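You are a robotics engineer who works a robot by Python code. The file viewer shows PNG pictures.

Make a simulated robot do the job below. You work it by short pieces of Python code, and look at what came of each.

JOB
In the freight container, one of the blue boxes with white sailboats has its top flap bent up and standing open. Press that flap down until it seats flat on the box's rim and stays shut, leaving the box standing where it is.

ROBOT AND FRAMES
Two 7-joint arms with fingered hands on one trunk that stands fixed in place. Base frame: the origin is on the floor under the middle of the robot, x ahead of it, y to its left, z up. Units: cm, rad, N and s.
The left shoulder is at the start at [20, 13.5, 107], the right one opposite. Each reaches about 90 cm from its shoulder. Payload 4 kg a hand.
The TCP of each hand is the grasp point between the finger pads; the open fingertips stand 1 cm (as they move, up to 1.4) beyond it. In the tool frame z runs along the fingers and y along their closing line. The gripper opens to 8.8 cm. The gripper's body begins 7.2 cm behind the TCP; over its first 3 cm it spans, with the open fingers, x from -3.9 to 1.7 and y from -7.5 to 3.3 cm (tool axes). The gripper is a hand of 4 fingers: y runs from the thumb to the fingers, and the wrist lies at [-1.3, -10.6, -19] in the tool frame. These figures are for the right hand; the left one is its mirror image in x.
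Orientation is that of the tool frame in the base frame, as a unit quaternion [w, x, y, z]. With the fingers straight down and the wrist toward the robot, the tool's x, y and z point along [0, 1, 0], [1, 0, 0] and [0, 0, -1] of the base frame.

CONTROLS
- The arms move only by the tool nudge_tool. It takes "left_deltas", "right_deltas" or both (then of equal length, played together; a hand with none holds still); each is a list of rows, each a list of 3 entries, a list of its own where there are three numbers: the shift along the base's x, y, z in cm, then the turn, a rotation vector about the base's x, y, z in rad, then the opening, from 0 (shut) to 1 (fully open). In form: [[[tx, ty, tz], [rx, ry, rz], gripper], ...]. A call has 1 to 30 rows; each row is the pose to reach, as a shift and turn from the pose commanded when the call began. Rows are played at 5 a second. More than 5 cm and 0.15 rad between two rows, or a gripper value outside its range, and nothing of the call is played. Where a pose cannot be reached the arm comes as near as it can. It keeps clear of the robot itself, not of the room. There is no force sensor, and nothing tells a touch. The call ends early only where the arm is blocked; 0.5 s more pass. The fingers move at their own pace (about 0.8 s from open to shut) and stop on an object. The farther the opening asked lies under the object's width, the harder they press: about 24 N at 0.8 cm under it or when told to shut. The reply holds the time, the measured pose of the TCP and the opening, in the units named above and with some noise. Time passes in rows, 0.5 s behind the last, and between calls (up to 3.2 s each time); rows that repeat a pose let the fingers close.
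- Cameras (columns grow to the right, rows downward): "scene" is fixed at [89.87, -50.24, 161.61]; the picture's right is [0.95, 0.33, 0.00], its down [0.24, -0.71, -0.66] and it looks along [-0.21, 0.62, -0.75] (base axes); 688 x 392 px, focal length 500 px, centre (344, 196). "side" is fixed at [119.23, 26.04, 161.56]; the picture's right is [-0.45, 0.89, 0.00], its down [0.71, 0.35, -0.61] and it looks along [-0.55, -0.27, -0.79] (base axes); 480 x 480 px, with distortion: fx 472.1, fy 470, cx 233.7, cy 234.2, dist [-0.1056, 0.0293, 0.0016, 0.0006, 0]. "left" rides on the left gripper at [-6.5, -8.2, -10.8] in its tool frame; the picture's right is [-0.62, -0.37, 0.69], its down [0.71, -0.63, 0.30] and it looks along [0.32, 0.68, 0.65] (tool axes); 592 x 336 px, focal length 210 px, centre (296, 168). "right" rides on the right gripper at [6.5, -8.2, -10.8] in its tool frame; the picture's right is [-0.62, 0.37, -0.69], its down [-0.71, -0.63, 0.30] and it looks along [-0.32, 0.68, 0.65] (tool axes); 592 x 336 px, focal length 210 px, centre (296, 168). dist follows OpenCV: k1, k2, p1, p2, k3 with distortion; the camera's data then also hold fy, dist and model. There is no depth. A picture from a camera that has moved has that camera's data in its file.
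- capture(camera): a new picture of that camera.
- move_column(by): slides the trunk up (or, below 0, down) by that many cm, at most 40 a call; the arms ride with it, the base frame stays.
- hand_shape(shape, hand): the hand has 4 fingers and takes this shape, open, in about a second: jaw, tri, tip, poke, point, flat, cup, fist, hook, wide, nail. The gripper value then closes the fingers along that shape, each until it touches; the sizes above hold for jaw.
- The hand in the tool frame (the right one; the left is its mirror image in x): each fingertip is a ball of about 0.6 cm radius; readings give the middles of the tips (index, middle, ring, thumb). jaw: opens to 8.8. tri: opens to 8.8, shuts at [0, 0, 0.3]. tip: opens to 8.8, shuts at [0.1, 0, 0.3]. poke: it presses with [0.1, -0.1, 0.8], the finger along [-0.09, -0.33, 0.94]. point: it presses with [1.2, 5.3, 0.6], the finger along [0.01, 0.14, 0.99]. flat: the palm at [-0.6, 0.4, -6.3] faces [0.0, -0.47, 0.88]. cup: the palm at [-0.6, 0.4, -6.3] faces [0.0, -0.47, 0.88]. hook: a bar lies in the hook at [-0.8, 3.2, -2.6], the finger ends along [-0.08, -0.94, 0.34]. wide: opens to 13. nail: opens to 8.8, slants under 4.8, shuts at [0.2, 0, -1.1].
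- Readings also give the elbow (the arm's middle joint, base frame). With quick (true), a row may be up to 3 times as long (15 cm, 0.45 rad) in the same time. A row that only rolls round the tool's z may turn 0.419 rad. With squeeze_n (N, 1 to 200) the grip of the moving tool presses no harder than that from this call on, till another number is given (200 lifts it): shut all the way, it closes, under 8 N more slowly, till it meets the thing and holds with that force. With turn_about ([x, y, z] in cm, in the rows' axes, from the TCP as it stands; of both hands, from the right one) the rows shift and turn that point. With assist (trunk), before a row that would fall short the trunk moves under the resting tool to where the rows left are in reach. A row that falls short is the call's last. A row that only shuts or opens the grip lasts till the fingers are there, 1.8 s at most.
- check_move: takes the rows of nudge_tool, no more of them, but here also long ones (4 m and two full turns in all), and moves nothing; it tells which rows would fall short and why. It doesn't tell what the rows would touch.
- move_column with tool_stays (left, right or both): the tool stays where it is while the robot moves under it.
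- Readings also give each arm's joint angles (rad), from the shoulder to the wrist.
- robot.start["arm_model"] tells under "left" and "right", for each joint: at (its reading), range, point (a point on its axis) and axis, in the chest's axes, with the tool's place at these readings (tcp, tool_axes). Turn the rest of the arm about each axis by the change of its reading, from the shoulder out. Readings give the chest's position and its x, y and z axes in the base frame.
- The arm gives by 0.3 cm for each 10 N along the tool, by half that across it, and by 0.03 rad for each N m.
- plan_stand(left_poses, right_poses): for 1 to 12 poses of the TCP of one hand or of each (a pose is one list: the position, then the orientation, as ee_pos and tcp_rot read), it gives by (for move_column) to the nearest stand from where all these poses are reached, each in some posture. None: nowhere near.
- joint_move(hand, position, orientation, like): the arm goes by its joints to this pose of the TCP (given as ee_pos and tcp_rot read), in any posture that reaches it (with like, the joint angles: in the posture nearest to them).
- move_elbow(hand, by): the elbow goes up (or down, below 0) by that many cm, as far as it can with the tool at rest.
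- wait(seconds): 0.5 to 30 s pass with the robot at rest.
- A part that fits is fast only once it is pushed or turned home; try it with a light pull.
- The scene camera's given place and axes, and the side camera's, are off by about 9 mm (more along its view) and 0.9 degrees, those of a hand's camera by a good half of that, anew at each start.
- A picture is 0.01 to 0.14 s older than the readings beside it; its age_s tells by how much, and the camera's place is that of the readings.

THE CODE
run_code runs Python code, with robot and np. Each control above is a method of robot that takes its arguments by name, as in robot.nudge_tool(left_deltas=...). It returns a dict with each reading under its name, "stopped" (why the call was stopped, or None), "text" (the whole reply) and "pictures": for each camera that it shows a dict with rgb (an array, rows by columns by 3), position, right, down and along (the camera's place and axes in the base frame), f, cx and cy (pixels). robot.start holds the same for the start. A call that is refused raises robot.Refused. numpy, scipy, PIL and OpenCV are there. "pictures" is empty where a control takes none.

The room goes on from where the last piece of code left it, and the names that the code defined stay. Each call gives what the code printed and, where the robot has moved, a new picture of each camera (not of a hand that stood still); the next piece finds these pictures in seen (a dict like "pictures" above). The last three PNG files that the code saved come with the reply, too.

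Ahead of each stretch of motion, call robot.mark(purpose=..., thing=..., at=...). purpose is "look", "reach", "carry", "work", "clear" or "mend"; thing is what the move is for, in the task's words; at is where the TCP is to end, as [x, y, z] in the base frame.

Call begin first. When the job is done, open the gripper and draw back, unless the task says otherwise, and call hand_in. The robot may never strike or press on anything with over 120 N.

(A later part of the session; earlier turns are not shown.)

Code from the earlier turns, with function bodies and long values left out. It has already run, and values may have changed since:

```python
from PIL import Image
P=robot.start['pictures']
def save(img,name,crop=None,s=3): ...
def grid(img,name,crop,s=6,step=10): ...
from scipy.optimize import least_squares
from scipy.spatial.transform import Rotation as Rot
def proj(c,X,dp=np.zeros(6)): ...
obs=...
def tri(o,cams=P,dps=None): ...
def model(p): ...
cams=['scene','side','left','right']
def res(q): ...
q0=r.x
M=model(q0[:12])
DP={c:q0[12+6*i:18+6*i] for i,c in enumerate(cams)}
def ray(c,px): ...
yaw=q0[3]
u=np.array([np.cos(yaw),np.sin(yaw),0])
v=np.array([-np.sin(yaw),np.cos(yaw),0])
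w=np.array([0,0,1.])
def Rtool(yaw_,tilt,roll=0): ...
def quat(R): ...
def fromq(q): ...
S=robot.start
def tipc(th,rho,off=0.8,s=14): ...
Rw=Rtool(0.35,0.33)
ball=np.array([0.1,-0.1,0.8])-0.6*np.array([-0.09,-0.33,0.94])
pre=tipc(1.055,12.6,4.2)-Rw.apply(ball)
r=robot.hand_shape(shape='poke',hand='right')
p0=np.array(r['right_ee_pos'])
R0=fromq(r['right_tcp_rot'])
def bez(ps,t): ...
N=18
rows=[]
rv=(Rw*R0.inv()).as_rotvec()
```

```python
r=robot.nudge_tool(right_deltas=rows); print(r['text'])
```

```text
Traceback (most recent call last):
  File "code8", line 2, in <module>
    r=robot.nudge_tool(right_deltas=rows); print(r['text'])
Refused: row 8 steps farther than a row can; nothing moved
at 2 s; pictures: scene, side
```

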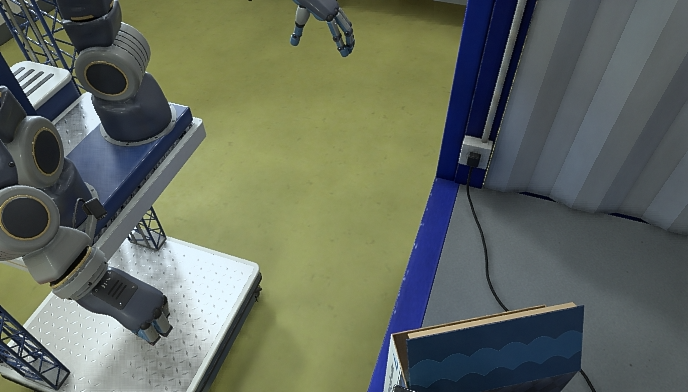

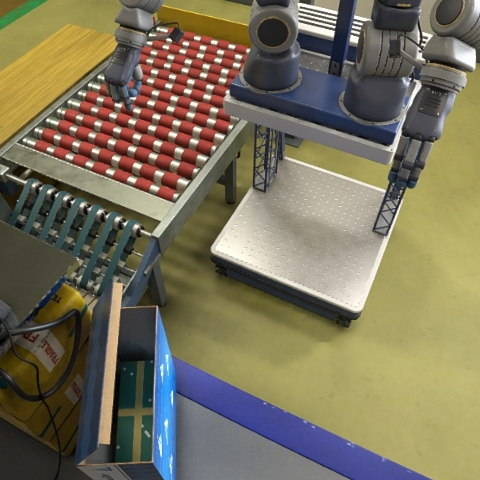

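```python
N=21; rows=[]
for i in range(1,N+1):
    t=i/N; s=t*t*(3-2*t)
    p=bez([p0,[72,-20,102],[99,-12,101],pre],s)
    rows.append([[float(a) for a in p-p0],[float(a) for a in rv*min(1,s*1.15)],1.0])
r=robot.nudge_tool(right_deltas=rows); print(r['text']); r1=r
```

```text
time: 6.8
left_ee_pos: [58.61, 25.47, 110.76]
left_tcp_rot: [0.0, 0.707, 0.707, -0.001]
left_grip_width: 8.75
left_shape: jaw
left_fingertips: [[-0.53, 5.0, 0.22], [0.98, 5.02, 0.25], [2.28, 4.94, -0.04], [-0.01, -4.94, 0.06]]
left_joint angles: [0.377, -0.061, -0.063, 2.173, 0.559, 0.497, -0.866]
left_elbow: [21.09, 14.41, 143.17]
right_ee_pos: [101.19, -11.71, 90.39]
right_tcp_rot: [0.095, 0.568, 0.807, 0.135]
right_grip_width: 0.0
right_shape: poke
right_fingertips: [[0.12, 0.07, 0.21], [-0.75, -0.31, -3.93], [-2.14, -0.64, -4.54], [0.49, -0.36, -3.39]]
right_joint angles: [0.14, 1.279, 0.215, 0.695, 0.672, 0.36, -1.056]
right_elbow: [55.2, -17.74, 113.96]
right joints allow a turn about the tool's z of: [1.222, -0.175]
trunk travel left (down, up): [-52.5, 24.5]
chest position: [20.22, -0.06, 107.02]
chest axes: [[1.0, 0.0, -0.0016], [0.0, 1.0, 0.0], [0.0016, 0.0, 1.0]]
at 7 s; pictures: scene, right, side
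```

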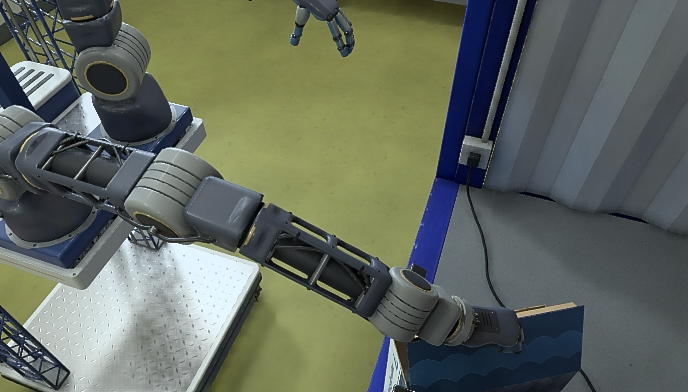

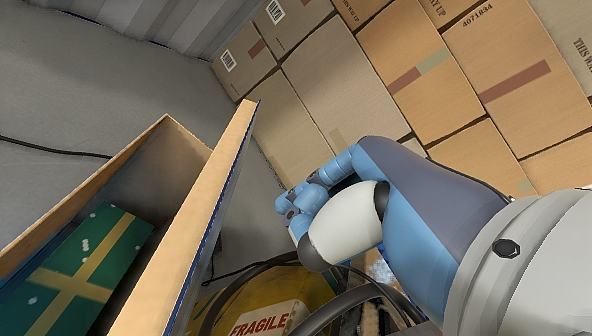

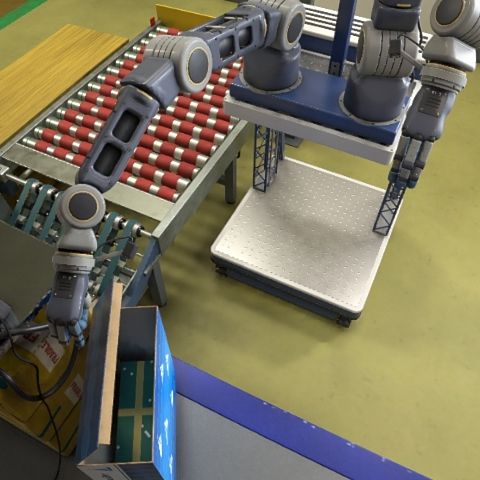

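```python
P1={k:dict(v) for k,v in seen.items()}
def overlay(c,M,name,crop,s,dp=np.zeros(6),extra=[]):
    from PIL import ImageDraw
    im=Image.fromarray(c['rgb']).crop(crop); im=im.resize((im.width*s,im.height*s),Image.BICUBIC); d=ImageDraw.Draw(im)
    for a,b in [('HN','HF'),('HF','FF'),('FF','FN'),('FN','HN'),('HN','TN'),('TN','TF'),('TF','HF'),('LN','LF'),('FN','BFN'),('FF','BFF'),('BFN','BFF'),('HN','BHN'),('BHN','BFN')]:
        X=np.linspace(M[a],M[b],40); X=X[((X-c['position'])@c['along'])>2]
        if len(X)<2: continue
        px=(proj(c,X,dp)-crop[:2])*s
        d.line([tuple(p) for p in px],fill=(255,0,0))
    for X in extra:
        p=(proj(c,X,dp)[0]-crop[:2])*s; d.ellipse([p[0]-4,p[1]-4,p[0]+4,p[1]+4],outline=(0,255,0))
    im.save(name)
tipw=np.array(r1['right_ee_pos'])+fromq(r1['right_tcp_rot']).apply(r1['right_fingertips'][0])
overlay(P1['right'],M,'a.png',(0,60,400,336),3,DP['right'],[tipw])
overlay(P1['side'],M,'b.png',(20,260,200,480),5,DP['side'],[tipw])
grid(P1['right']['rgb'],'c.png',(140,85,280,175),9)
print(P1['right']['position'],tipw)
```

```text
[88.48 -9.42 98.07] [101.2761463  -11.55163615  90.21421687]
at 7 s; pictures: a.png, b.png, c.png
```

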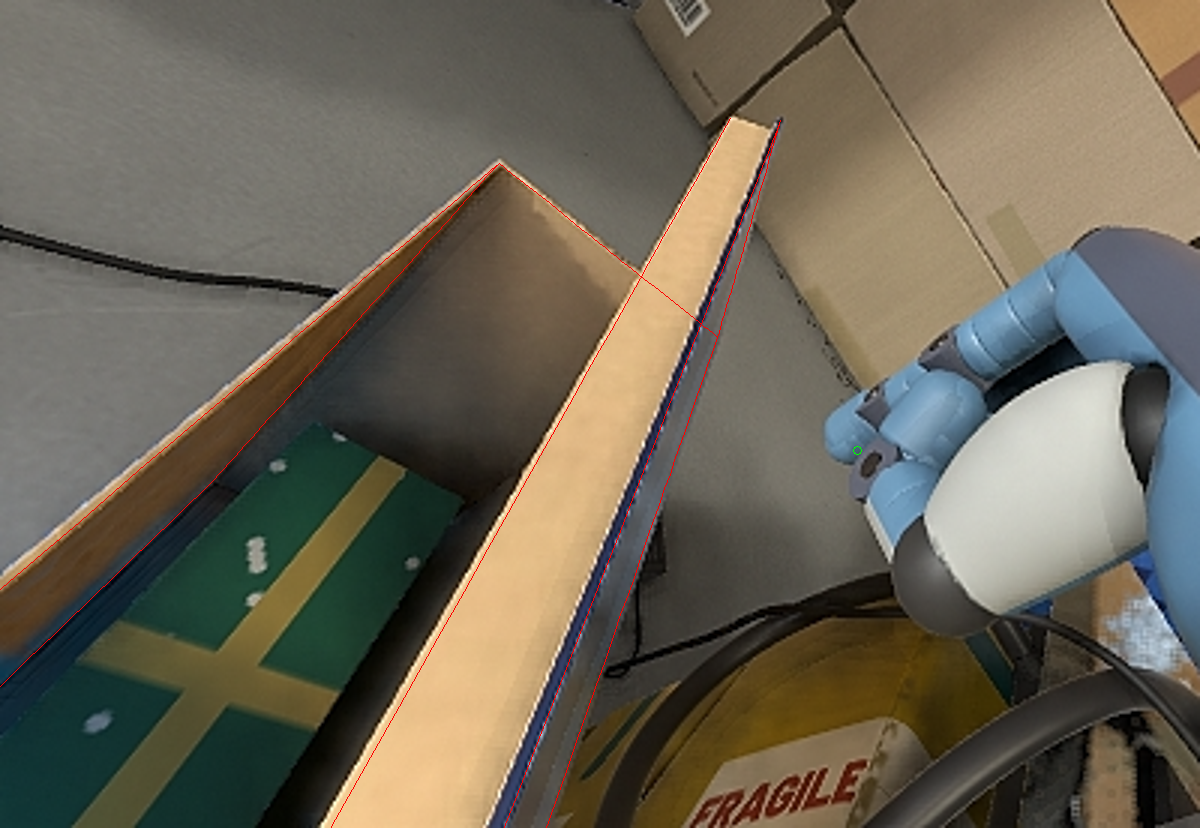

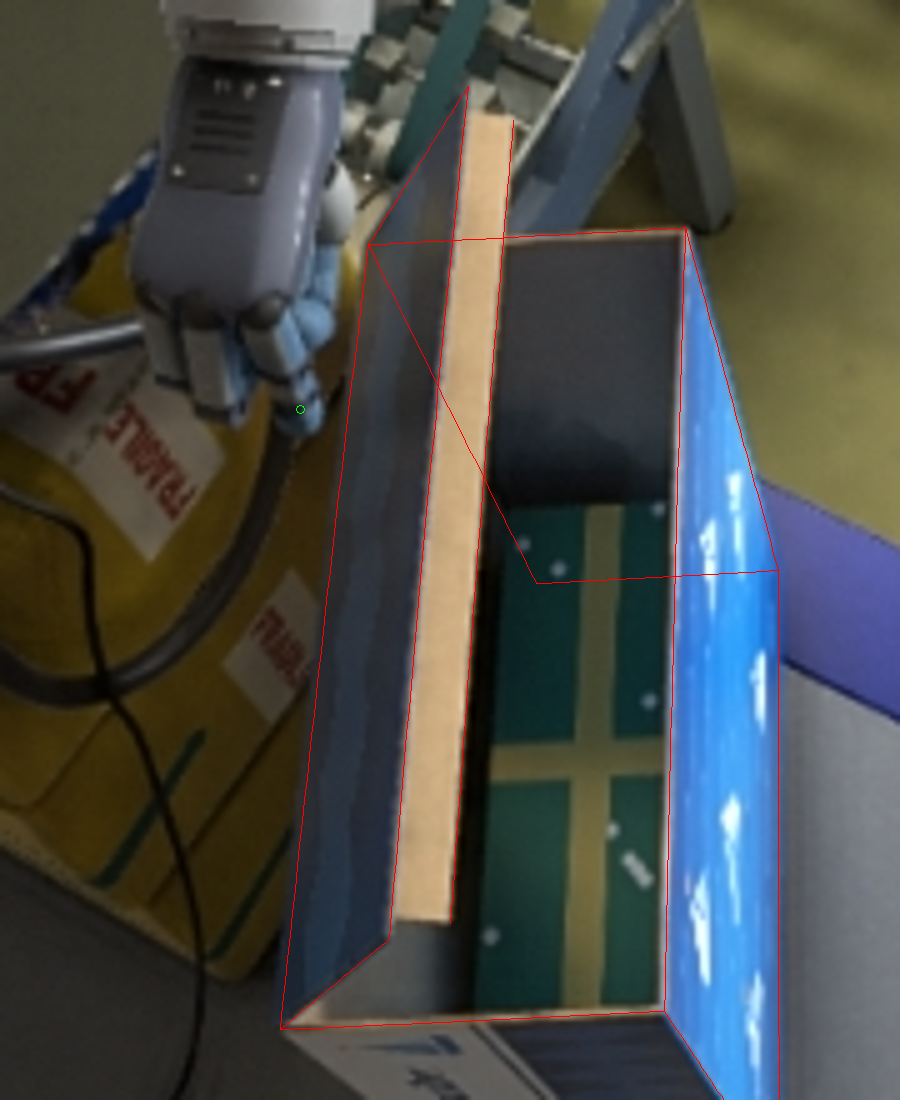

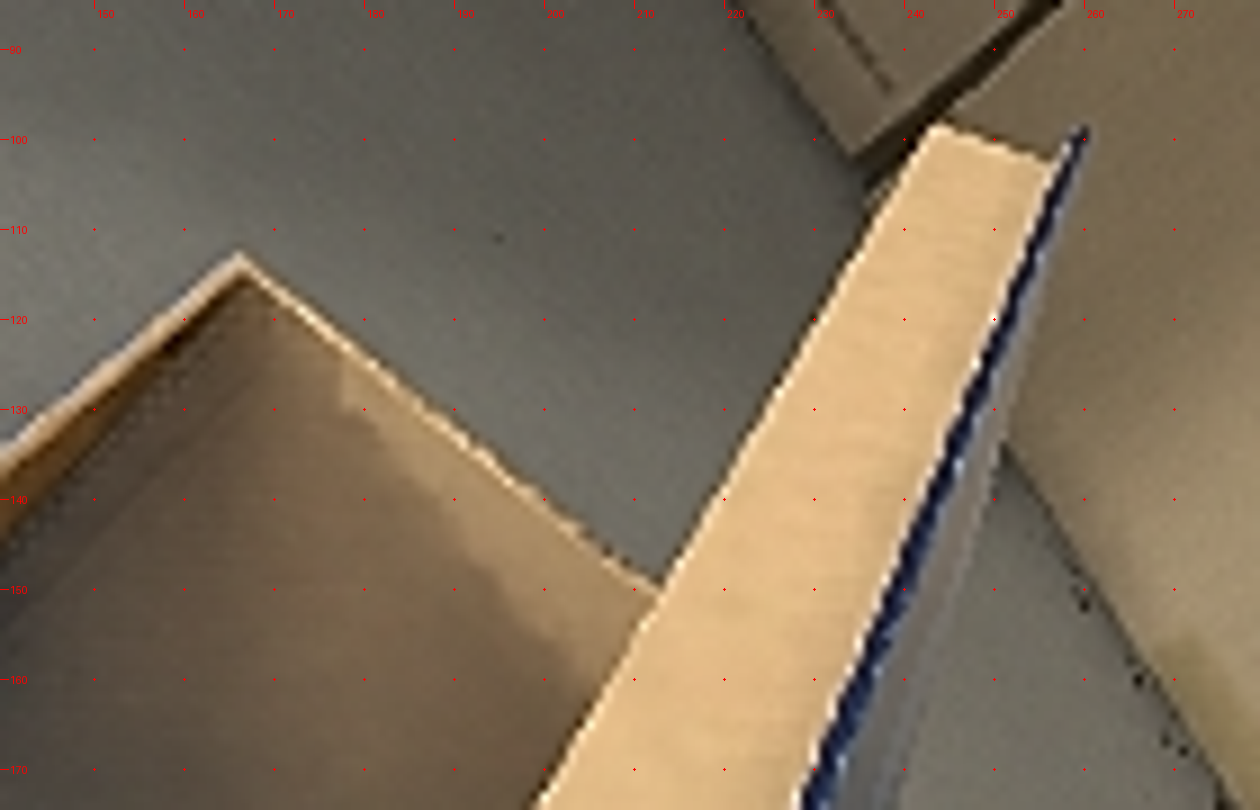

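```python
def w_dp(c,d):
    R=np.array([c['right'],c['down'],c['along']]).T
    return np.r_[R@d[:3],R@d[3:]]
obs1={'FF':(166,112.7),'TF':(260.3,98.7),'LF':(243.3,98.2)}
def res2(q):
    m=model(q[:12]); r=[]
    for i,c in enumerate(cams):
        d=q[12+6*i:18+6*i]; s=1 if i<2 else .55; dp=w_dp(P[c],d)
        r+=list(d[:3]/(np.array([.45,.45,.8])*s))+list(d[3:]/(0.01*s))
        for k,o in obs.items():
            if c in o: r+=list((proj(P[c],m[k],dp)[0]-0.5-o[c])/0.7)
        if c=='side': r+=list((proj(P[c],tipw,dp)[0]-[80,342.6])/1.0)
        if c=='right':
            dp=w_dp(P1[c],d)
            for k,o in obs1.items(): r+=list((proj(P1[c],m[k],dp)[0]-0.5-o)/1.0)
            r+=list((proj(P1[c],tipw,dp)[0]-[283.3,206])/2)
    return np.array(r)
f=least_squares(res2,np.r_[q0[:12],np.zeros(24)]); q1=f.x
print(q1[:12].round(3),np.abs(f.fun).max()); print(np.sqrt(np.diag(np.linalg.inv(f.jac.T@f.jac)))[:12].round(3))
M=model(q1[:12]); yaw=q1[3]; u=np.array([np.cos(yaw),np.sin(yaw),0]); v=np.array([-np.sin(yaw),np.cos(yaw),0])
DC={c:q1[12+6*i:18+6*i] for i,c in enumerate(cams)}
print(DC)
def boxc(X): d=np.array(X)-M['HN']; return np.array([d@u,d@v,d[2]])
print(boxc(tipw))
ball=np.array(r1['right_fingertips'][0]); bo=Rw.apply(ball)
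cmd=pre.copy()
path=[(1.055,12.3,3.3),(1.055,12.0,2.0),(1.055,11.8,.75)]
for th,rho in [(.96,11.62),(.86,11.42),(.75,11.22),(.64,11.05),(.53,10.9),(.42,10.8),(.32,10.72),(.24,10.66),(.17,10.62),(.11,10.58),(.06,10.55)]: path.append((th,rho,.75))
pts=[tipc(*a,s=14.3)-bo for a in path]
for p in pts: print(p.round(2),boxc(p+bo).round(2))
rows=[[[float(a) for a in p-cmd],[0,0,0],1.0] for p in pts]
print(robot.check_move(right_deltas=rows+[[[rows[-1][0][0],rows[-1][0][1],rows[-1][0][2]-2],[0,0,0],1.0]])['text'])
```

```text
[ 90.688 -20.576  77.15    0.531  30.04   12.92   37.168   1.055  12.956
   1.941   0.725   1.58 ] 1.5177733269206328
[0.165 0.173 0.228 0.003 0.149 0.095 0.374 0.007 0.125 0.082 0.065 0.054]
{'scene': array([ 5.17057936e-02,  3.72853635e-01, -5.85633894e-01,  1.13960905e-04,
       -7.43705209e-03,  2.45439987e-03]), 'side': array([-0.25290037,  0.20009383,  0.60514261,  0.00260455, -0.00233528,
        0.00275239]), 'left': array([-0.03668861, -0.02187499,  0.05681972,  0.00451802,  0.0061553 ,
       -0.00510399]), 'right': array([ 4.96522894e-02, -6.34334301e-02, -5.47395872e-01,  2.03117298e-04,
        1.65374068e-03, -6.63304057e-03])}
[13.70007419  2.41785228 13.06397446]
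[101.31 -10.74  89.65] [14.3   3.2  12.33]
[100.82  -9.89  88.75] [14.3   4.18 11.43]
[100.32  -9.04  87.96] [14.3   5.17 10.63]
[99.87 -8.27 87.28] [14.3   6.05  9.95]
[99.45 -7.56 86.47] [14.3   6.88  9.14]
[99.03 -6.85 85.52] [14.3  7.7  8.2]
[98.67 -6.24 84.53] [14.3   8.42  7.2 ]
[98.36 -5.71 83.48] [14.3   9.03  6.16]
[98.09 -5.25 82.41] [14.3   9.56  5.09]
[97.9  -4.92 81.41] [14.3   9.94  4.08]
[97.78 -4.72 80.59] [14.3  10.18  3.26]
[97.7  -4.58 79.86] [14.3  10.34  2.54]
[97.65 -4.5  79.23] [14.3  10.43  1.91]
[97.62 -4.45 78.71] [14.3  10.49  1.38]
every row is in reach
right fingertips at the last pose, as now bent (base frame): [[97.6, -4.4, 76.6], [96.2, -5.8, 80.4], [96.2, -7.3, 81.0], [96.0, -4.6, 79.9]]
at 7 s; pictures: scene, side
```

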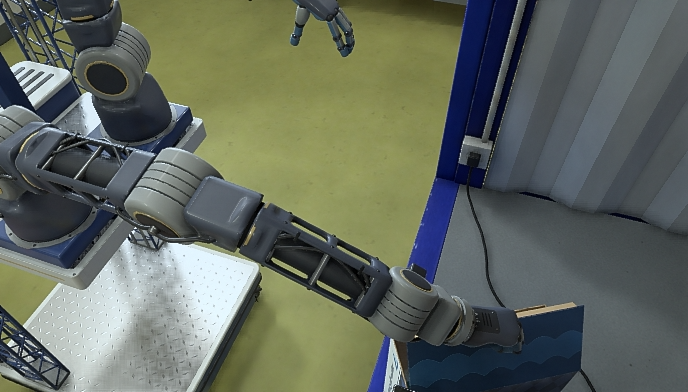

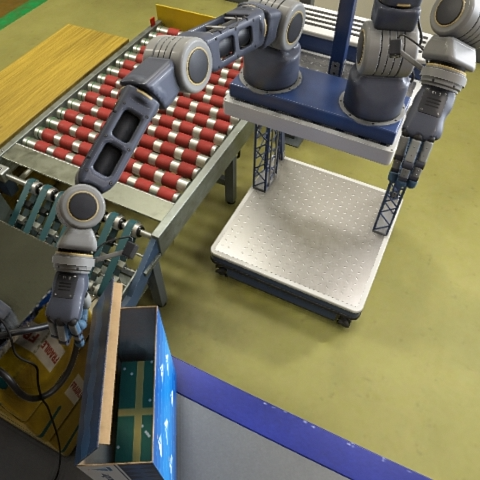

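```python
robot.mark(purpose='work',thing='top flap of the blue sailboat box',at=[float(a) for a in pts[-1]])
r=robot.nudge_tool(right_deltas=rows); cmd=pts[-1].copy(); r2=r
def rep(r):
    print(r['stopped'],'t',r['time']); tp=np.array(r['right_ee_pos'])+fromq(r['right_tcp_rot']).apply(r['right_fingertips'][0])
    print('cmd',cmd.round(2),'meas',r['right_ee_pos'],'diff',(np.array(r['right_ee_pos'])-cmd).round(2),'rot err',(fromq(r['right_tcp_rot'])*Rw.inv()).as_rotvec().round(3))
    print('tips',r['right_fingertips'],'tip in box',boxc(tp).round(2),'chest',r['chest position']); return tp
tp=rep(r)
```

```text
None t 10.0
cmd [97.62 -4.45 78.71] meas [97.41, -4.72, 78.9] diff [-0.21 -0.27  0.19] rot err [ 0.001 -0.001 -0.006]
tips [[0.12, 0.07, 0.21], [-0.75, -0.31, -3.93], [-2.14, -0.64, -4.54], [0.49, -0.36, -3.39]] tip in box [13.98 10.36  1.57] chest [20.22, -0.06, 107.02]
at 10 s; pictures: scene, right, side
```

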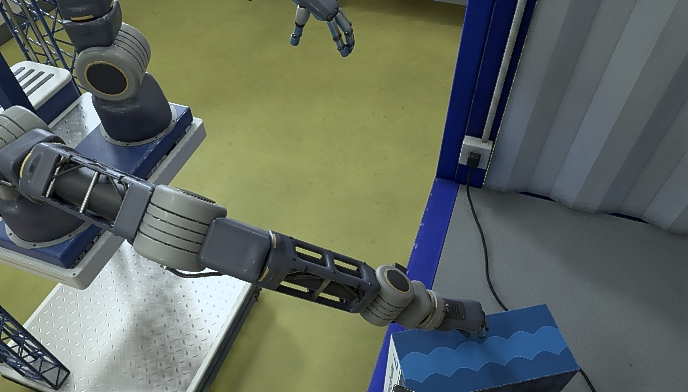

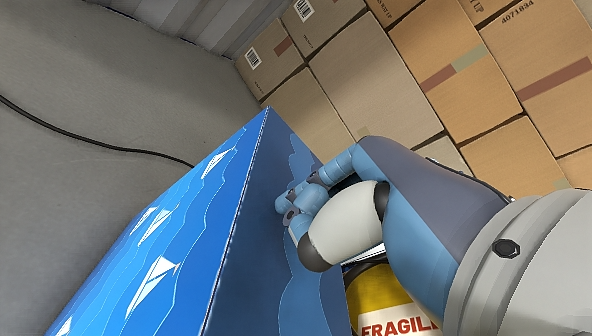

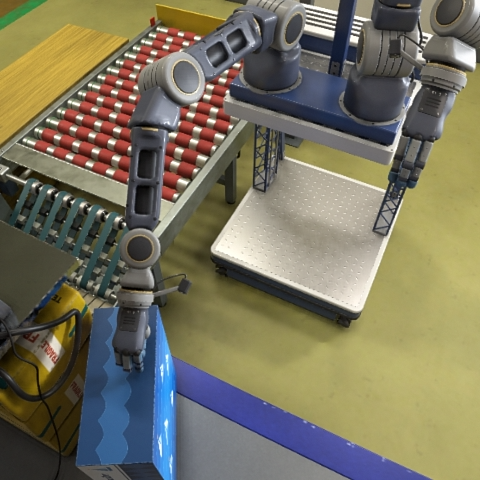

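```python
P2={k:dict(v_) for k,v_ in seen.items()}
qq=q1[:12].copy(); qq[7]=0; Mc=model(qq)
save(P2['right']['rgb'],'a.png',(160,90,360,336),5)
overlay(P2['side'],Mc,'b.png',(50,280,200,480),6,w_dp(P2['side'],DC['side']),[tp])
save(P2['scene']['rgb'],'c.png',(370,280,610,392),6)
```

```text
at 10 s; pictures: a.png, b.png, c.png
```

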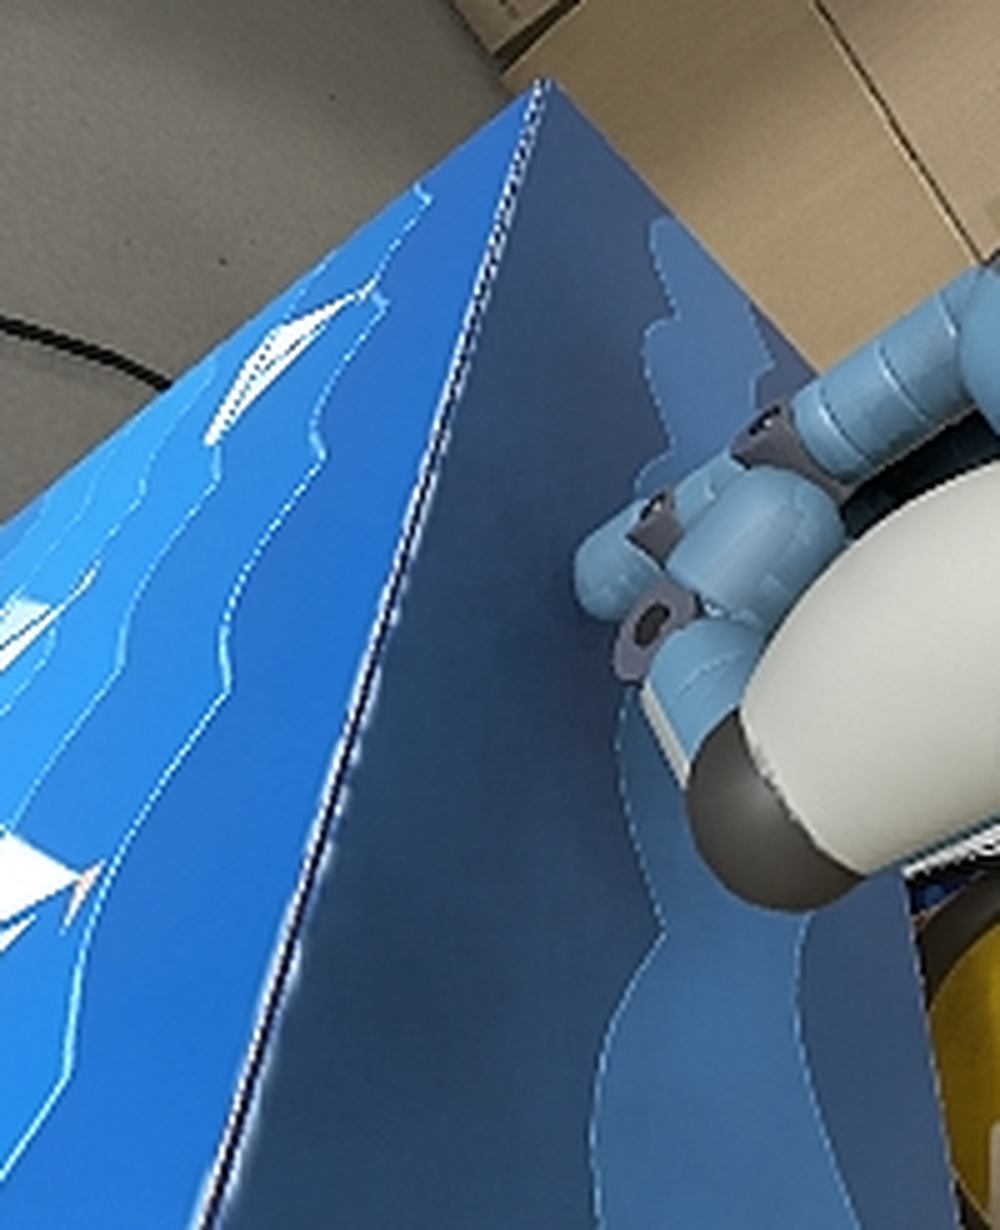

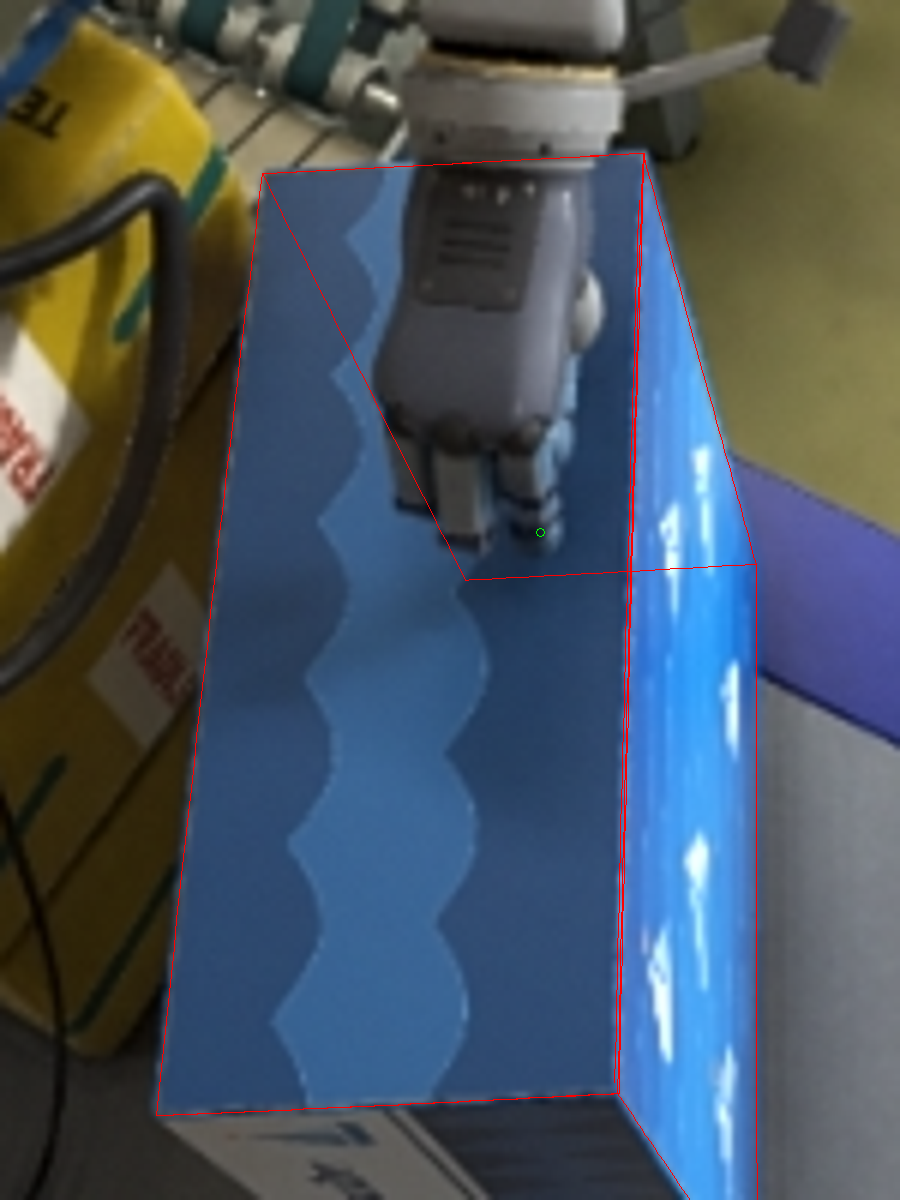

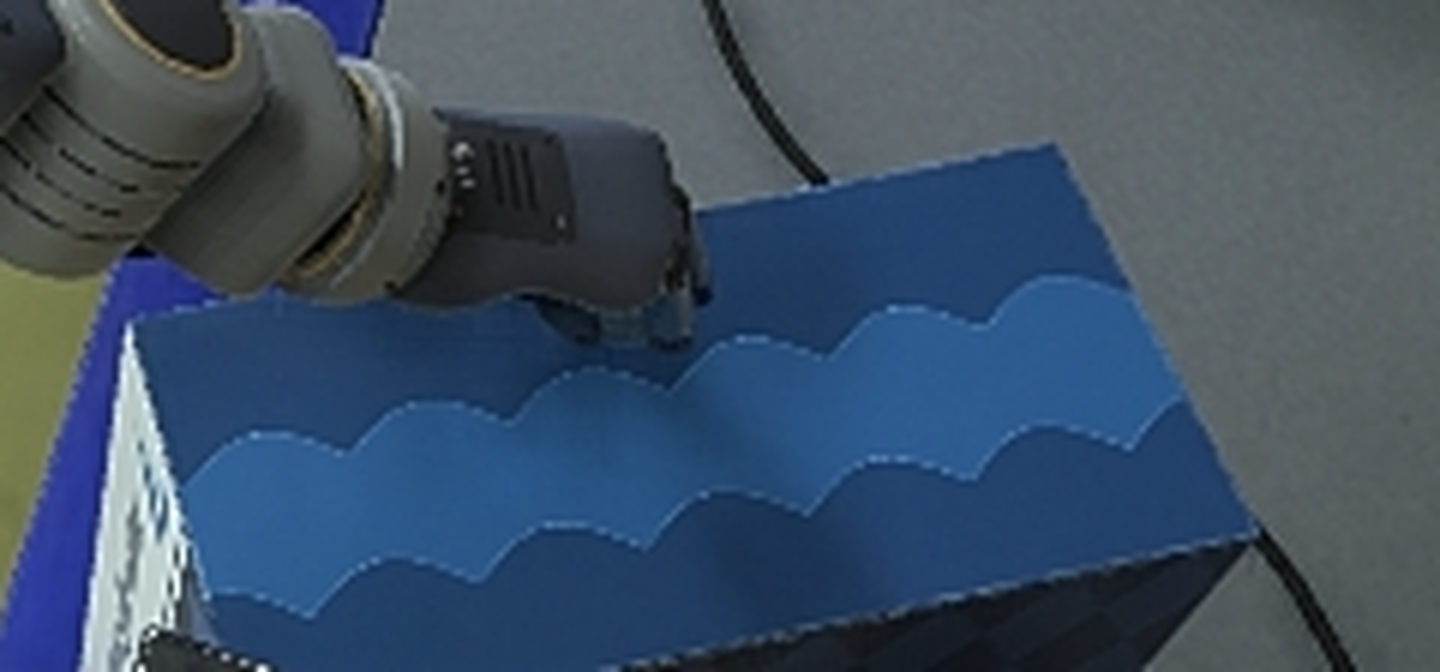

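```python
c=robot.capture(camera='left')['pictures']['left']; P2['left']=c
save(c['rgb'],'a.png',(325,0,515,130),7)
overlay(P2['right'],Mc,'b.png',(160,90,360,336),5,w_dp(P2['right'],DC['right']),[tp])
overlay(c,Mc,'c.png',(325,0,515,130),7,w_dp(c,DC['left']),[tp])
```

```text
at 10 s; pictures: a.png, b.png, c.png
```

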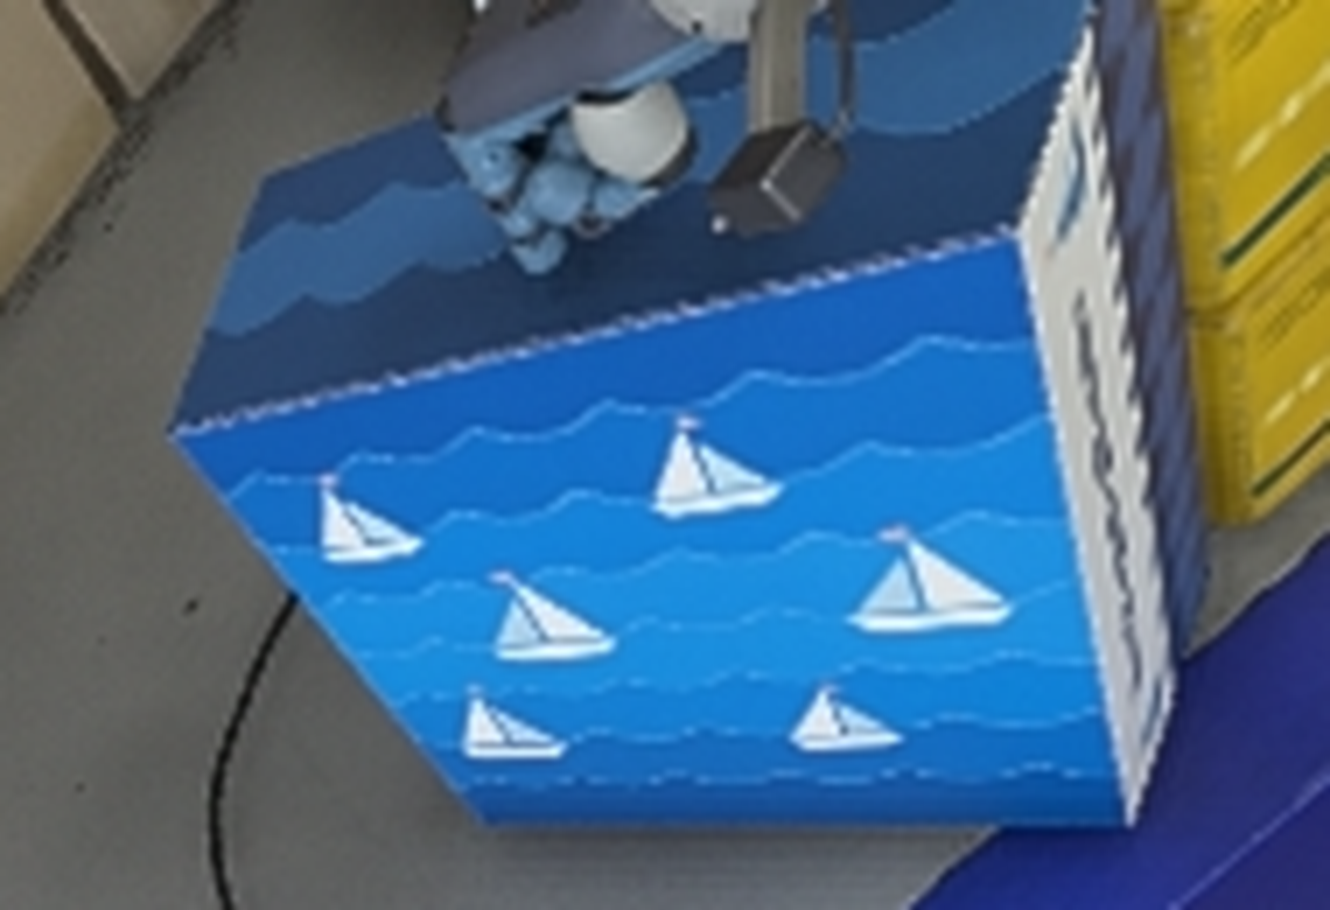

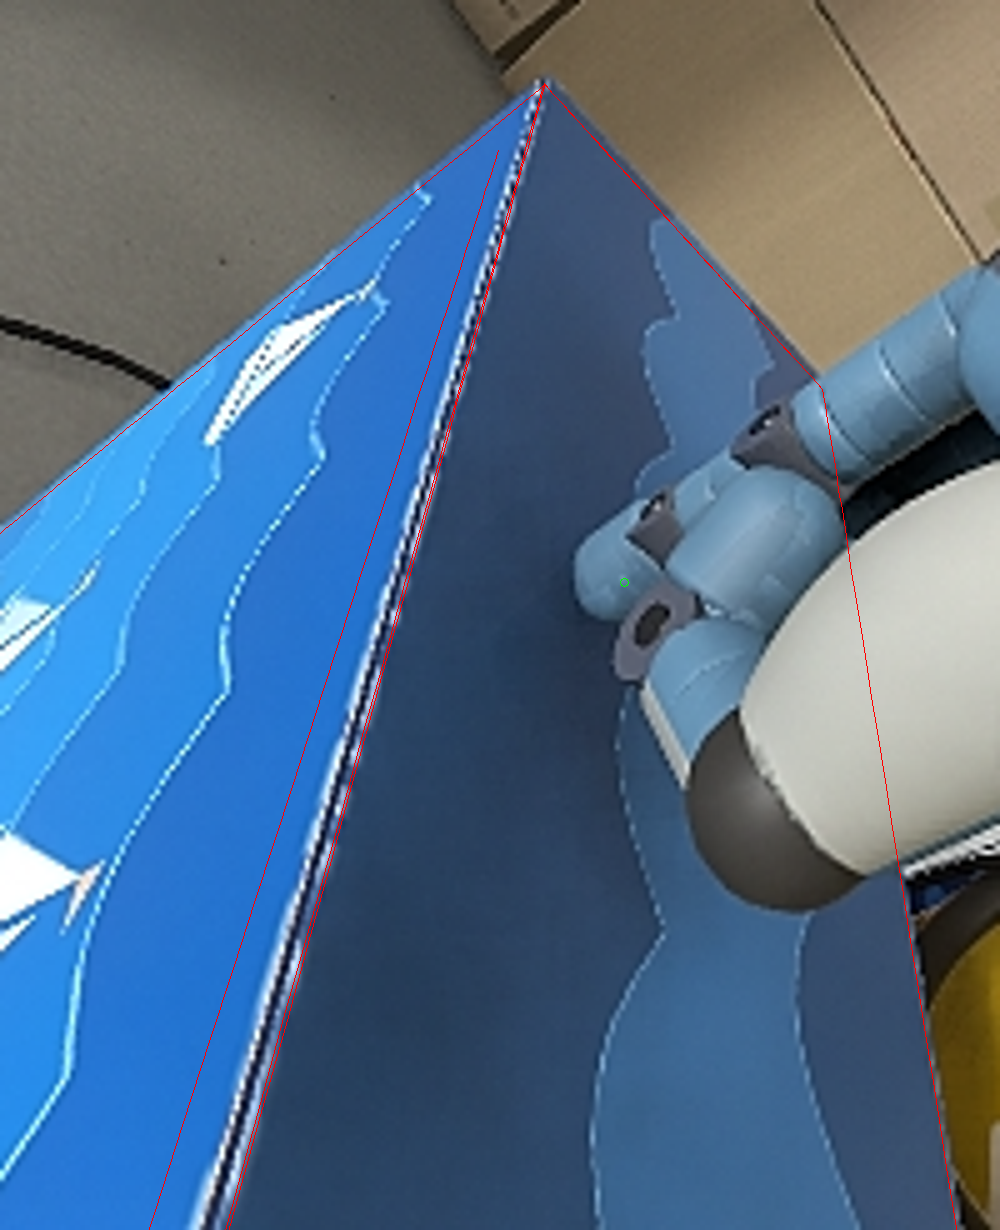

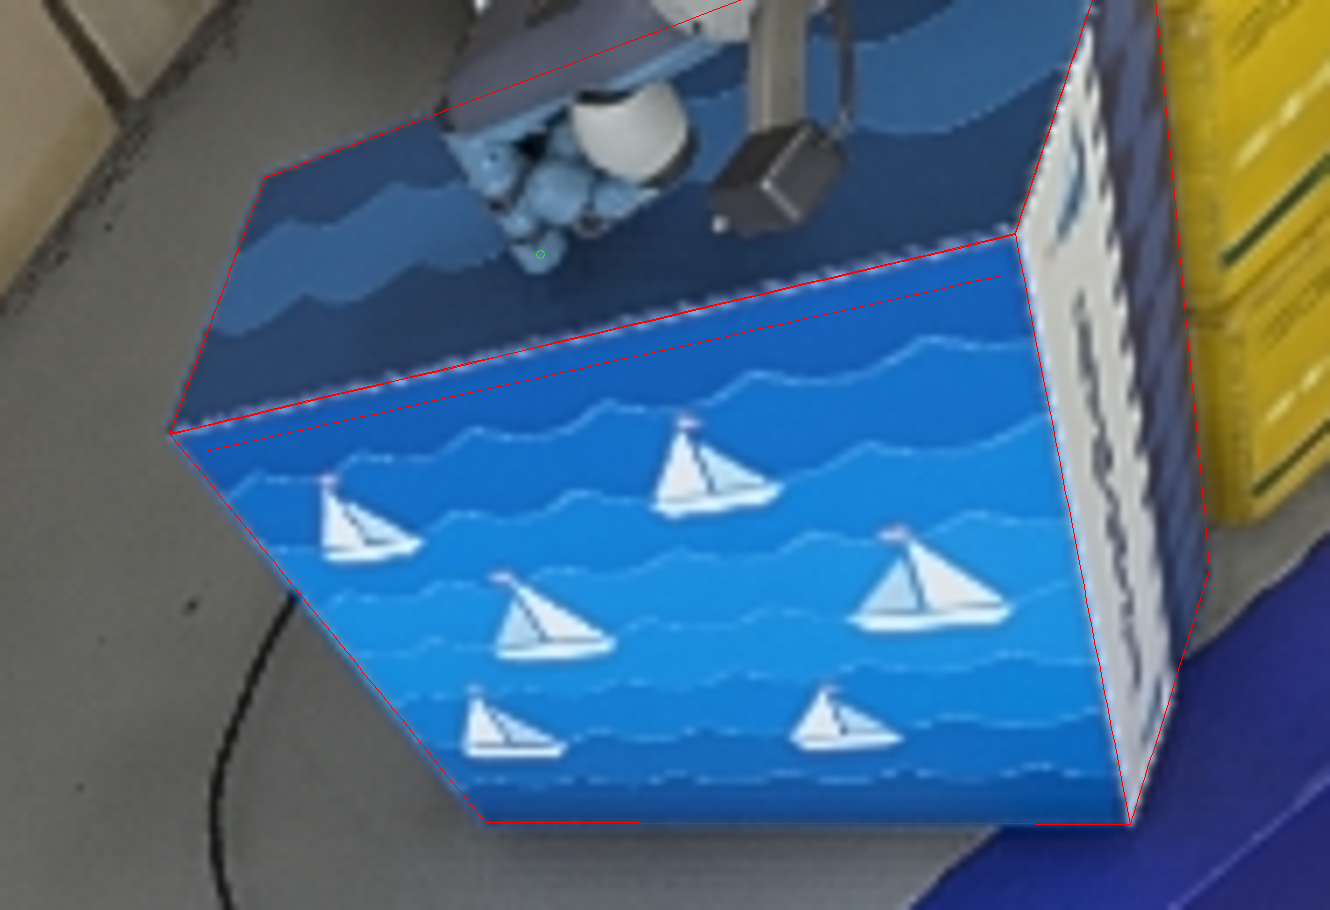

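```python
dz=[-0.5,-0.85,-1.05,-1.2]
robot.mark(purpose='work',thing='top flap of the blue sailboat box',at=[float(a) for a in cmd+[0,0,dz[-1]]])
r=robot.nudge_tool(right_deltas=[[[0,0,z],[0,0,0],1.0] for z in dz]); cmd=cmd+[0,0,dz[-1]]; r3=r
tp=rep(r)
c=robot.capture(camera='right')['pictures']['right']
save(c['rgb'],'a.png',(160,90,360,336),5)
c=robot.capture(camera='left')['pictures']['left']
save(c['rgb'],'b.png',(325,0,515,130),7)
```

```text
None t 10.9
cmd [97.62 -4.45 77.51] meas [97.3, -4.64, 78.08] diff [-0.32 -0.19  0.57] rot err [ 0.    -0.006 -0.007]
tips [[0.21, -0.05, 0.29], [-0.75, -0.31, -3.93], [-2.14, -0.64, -4.54], [0.49, -0.36, -3.39]] tip in box [13.86 10.59  0.64] chest [20.19, -0.05, 107.04]
at 11 s; pictures: scene, right, side, a.png, b.png
```

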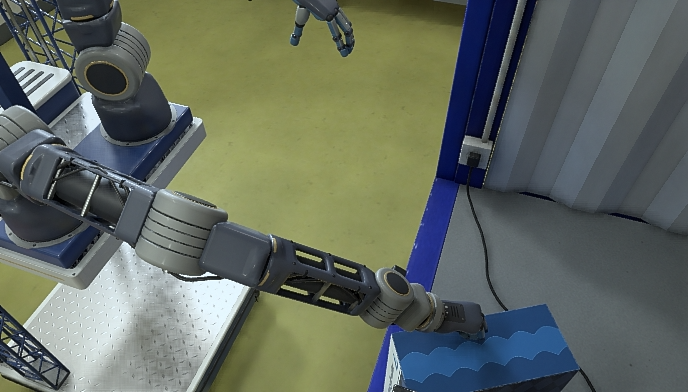

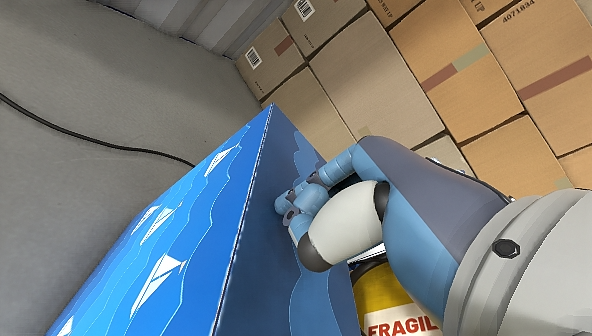

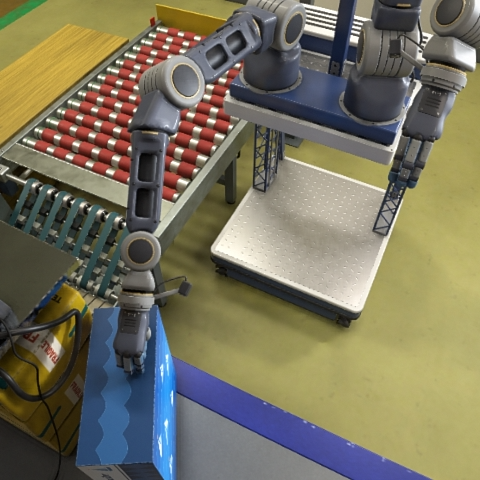

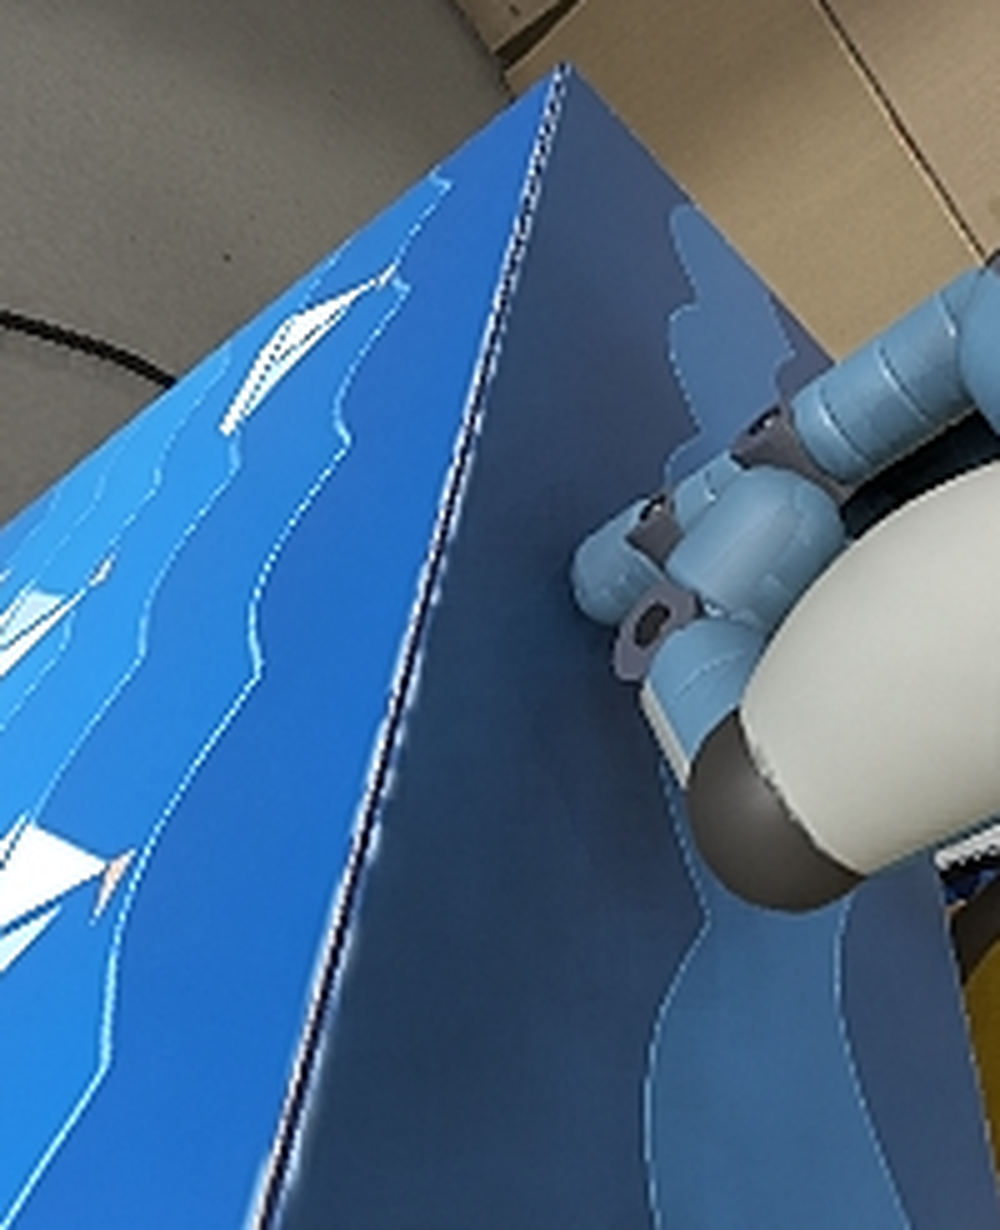

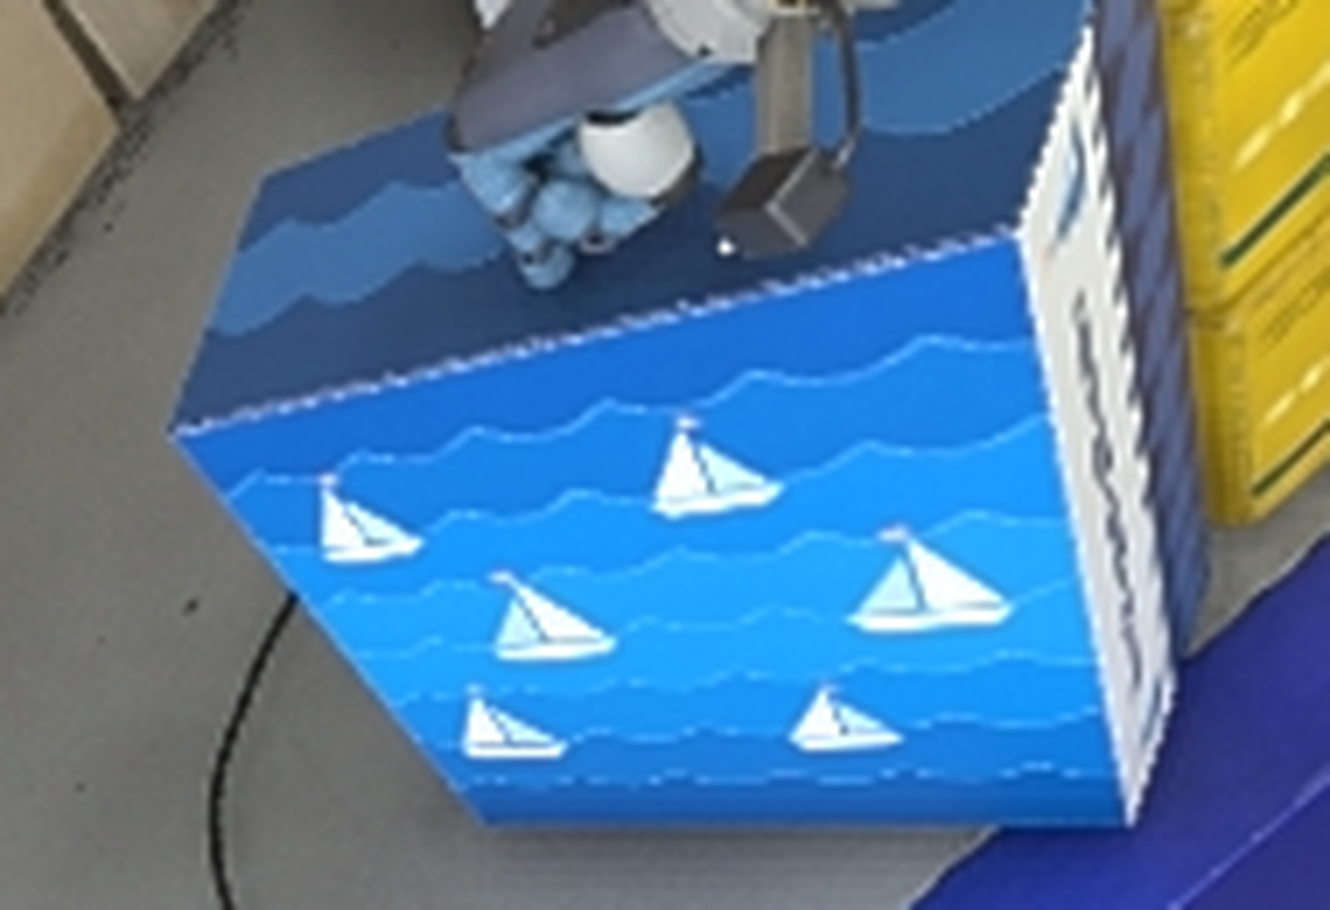

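```python
end=np.array([72,-13,99.])
robot.mark(purpose='clear',thing='top flap of the blue sailboat box',at=[float(a) for a in end])
N=15; rows=[]
for i in range(1,N+1):
    t=i/N; s=t*t*(3-2*t)
    p=bez([cmd,cmd+[0,0,12],[86,-8,96],end],s)
    rows.append([[float(a) for a in p-cmd],[0,0,0],1.0])
print(np.linalg.norm(np.diff([[0,0,0]]+[x[0] for x in rows],axis=0),axis=1).round(1))
ck=robot.check_move(right_deltas=rows)['text']; print(ck)
if 'every row is in reach' in ck:
    r=robot.nudge_tool(right_deltas=rows); cmd=end
    r=robot.hand_shape(shape='jaw',hand='right'); print(r['text'])
    c=robot.capture(camera='left')['pictures']['left']
    overlay(c,Mc,'a.png',(325,0,515,130),7,w_dp(c,DC['left']))
    c=robot.capture(camera='side')['pictures']['side']
    overlay(c,Mc,'b.png',(0,240,200,480),5,w_dp(c,DC['side']))
    c=robot.capture(camera='right')['pictures']['right']
    save(c['rgb'],'c.png',(100,0,500,336),3)
```

```text
[0.5 1.3 1.9 2.4 2.7 3.1 3.4 3.6 3.7 3.7 3.5 3.1 2.5 1.6 0.6]
every row is in reach
right fingertips at the last pose, as now bent (base frame): [[71.8, -13.0, 98.8], [70.6, -14.4, 102.7], [70.6, -15.9, 103.3], [70.3, -13.2, 102.2]]
time: 15.3
left_ee_pos: [58.6, 25.46, 110.77]
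left_tcp_rot: [0.0, 0.707, 0.707, -0.001]
left_grip_width: 8.75
left_shape: jaw
left_fingertips: [[-0.53, 5.0, 0.22], [0.98, 5.02, 0.25], [2.28, 4.94, -0.04], [-0.01, -4.94, 0.06]]
left_joint angles: [0.377, -0.061, -0.063, 2.171, 0.555, 0.499, -0.86]
left_elbow: [21.35, 14.23, 143.2]
right_ee_pos: [71.95, -13.16, 99.28]
right_tcp_rot: [0.095, 0.568, 0.807, 0.134]
right_grip_width: 7.93
right_shape: jaw
right_fingertips: [[0.51, 4.86, 0.31], [-0.86, 4.36, 0.49], [-2.36, 4.53, 0.14], [-0.04, -4.86, 0.23]]
right_joint angles: [1.079, 0.742, 1.176, 2.185, 0.408, -0.298, -1.138]
right_elbow: [35.1, -34.43, 132.45]
trunk travel left (down, up): [-52.5, 24.5]
chest position: [20.09, -0.06, 106.85]
chest axes: [[1.0, 0.0, -0.0013], [0.0, 1.0, 0.0001], [0.0013, -0.0001, 1.0]]
at 15 s; pictures: scene, right, side, a.png, b.png, c.png
```

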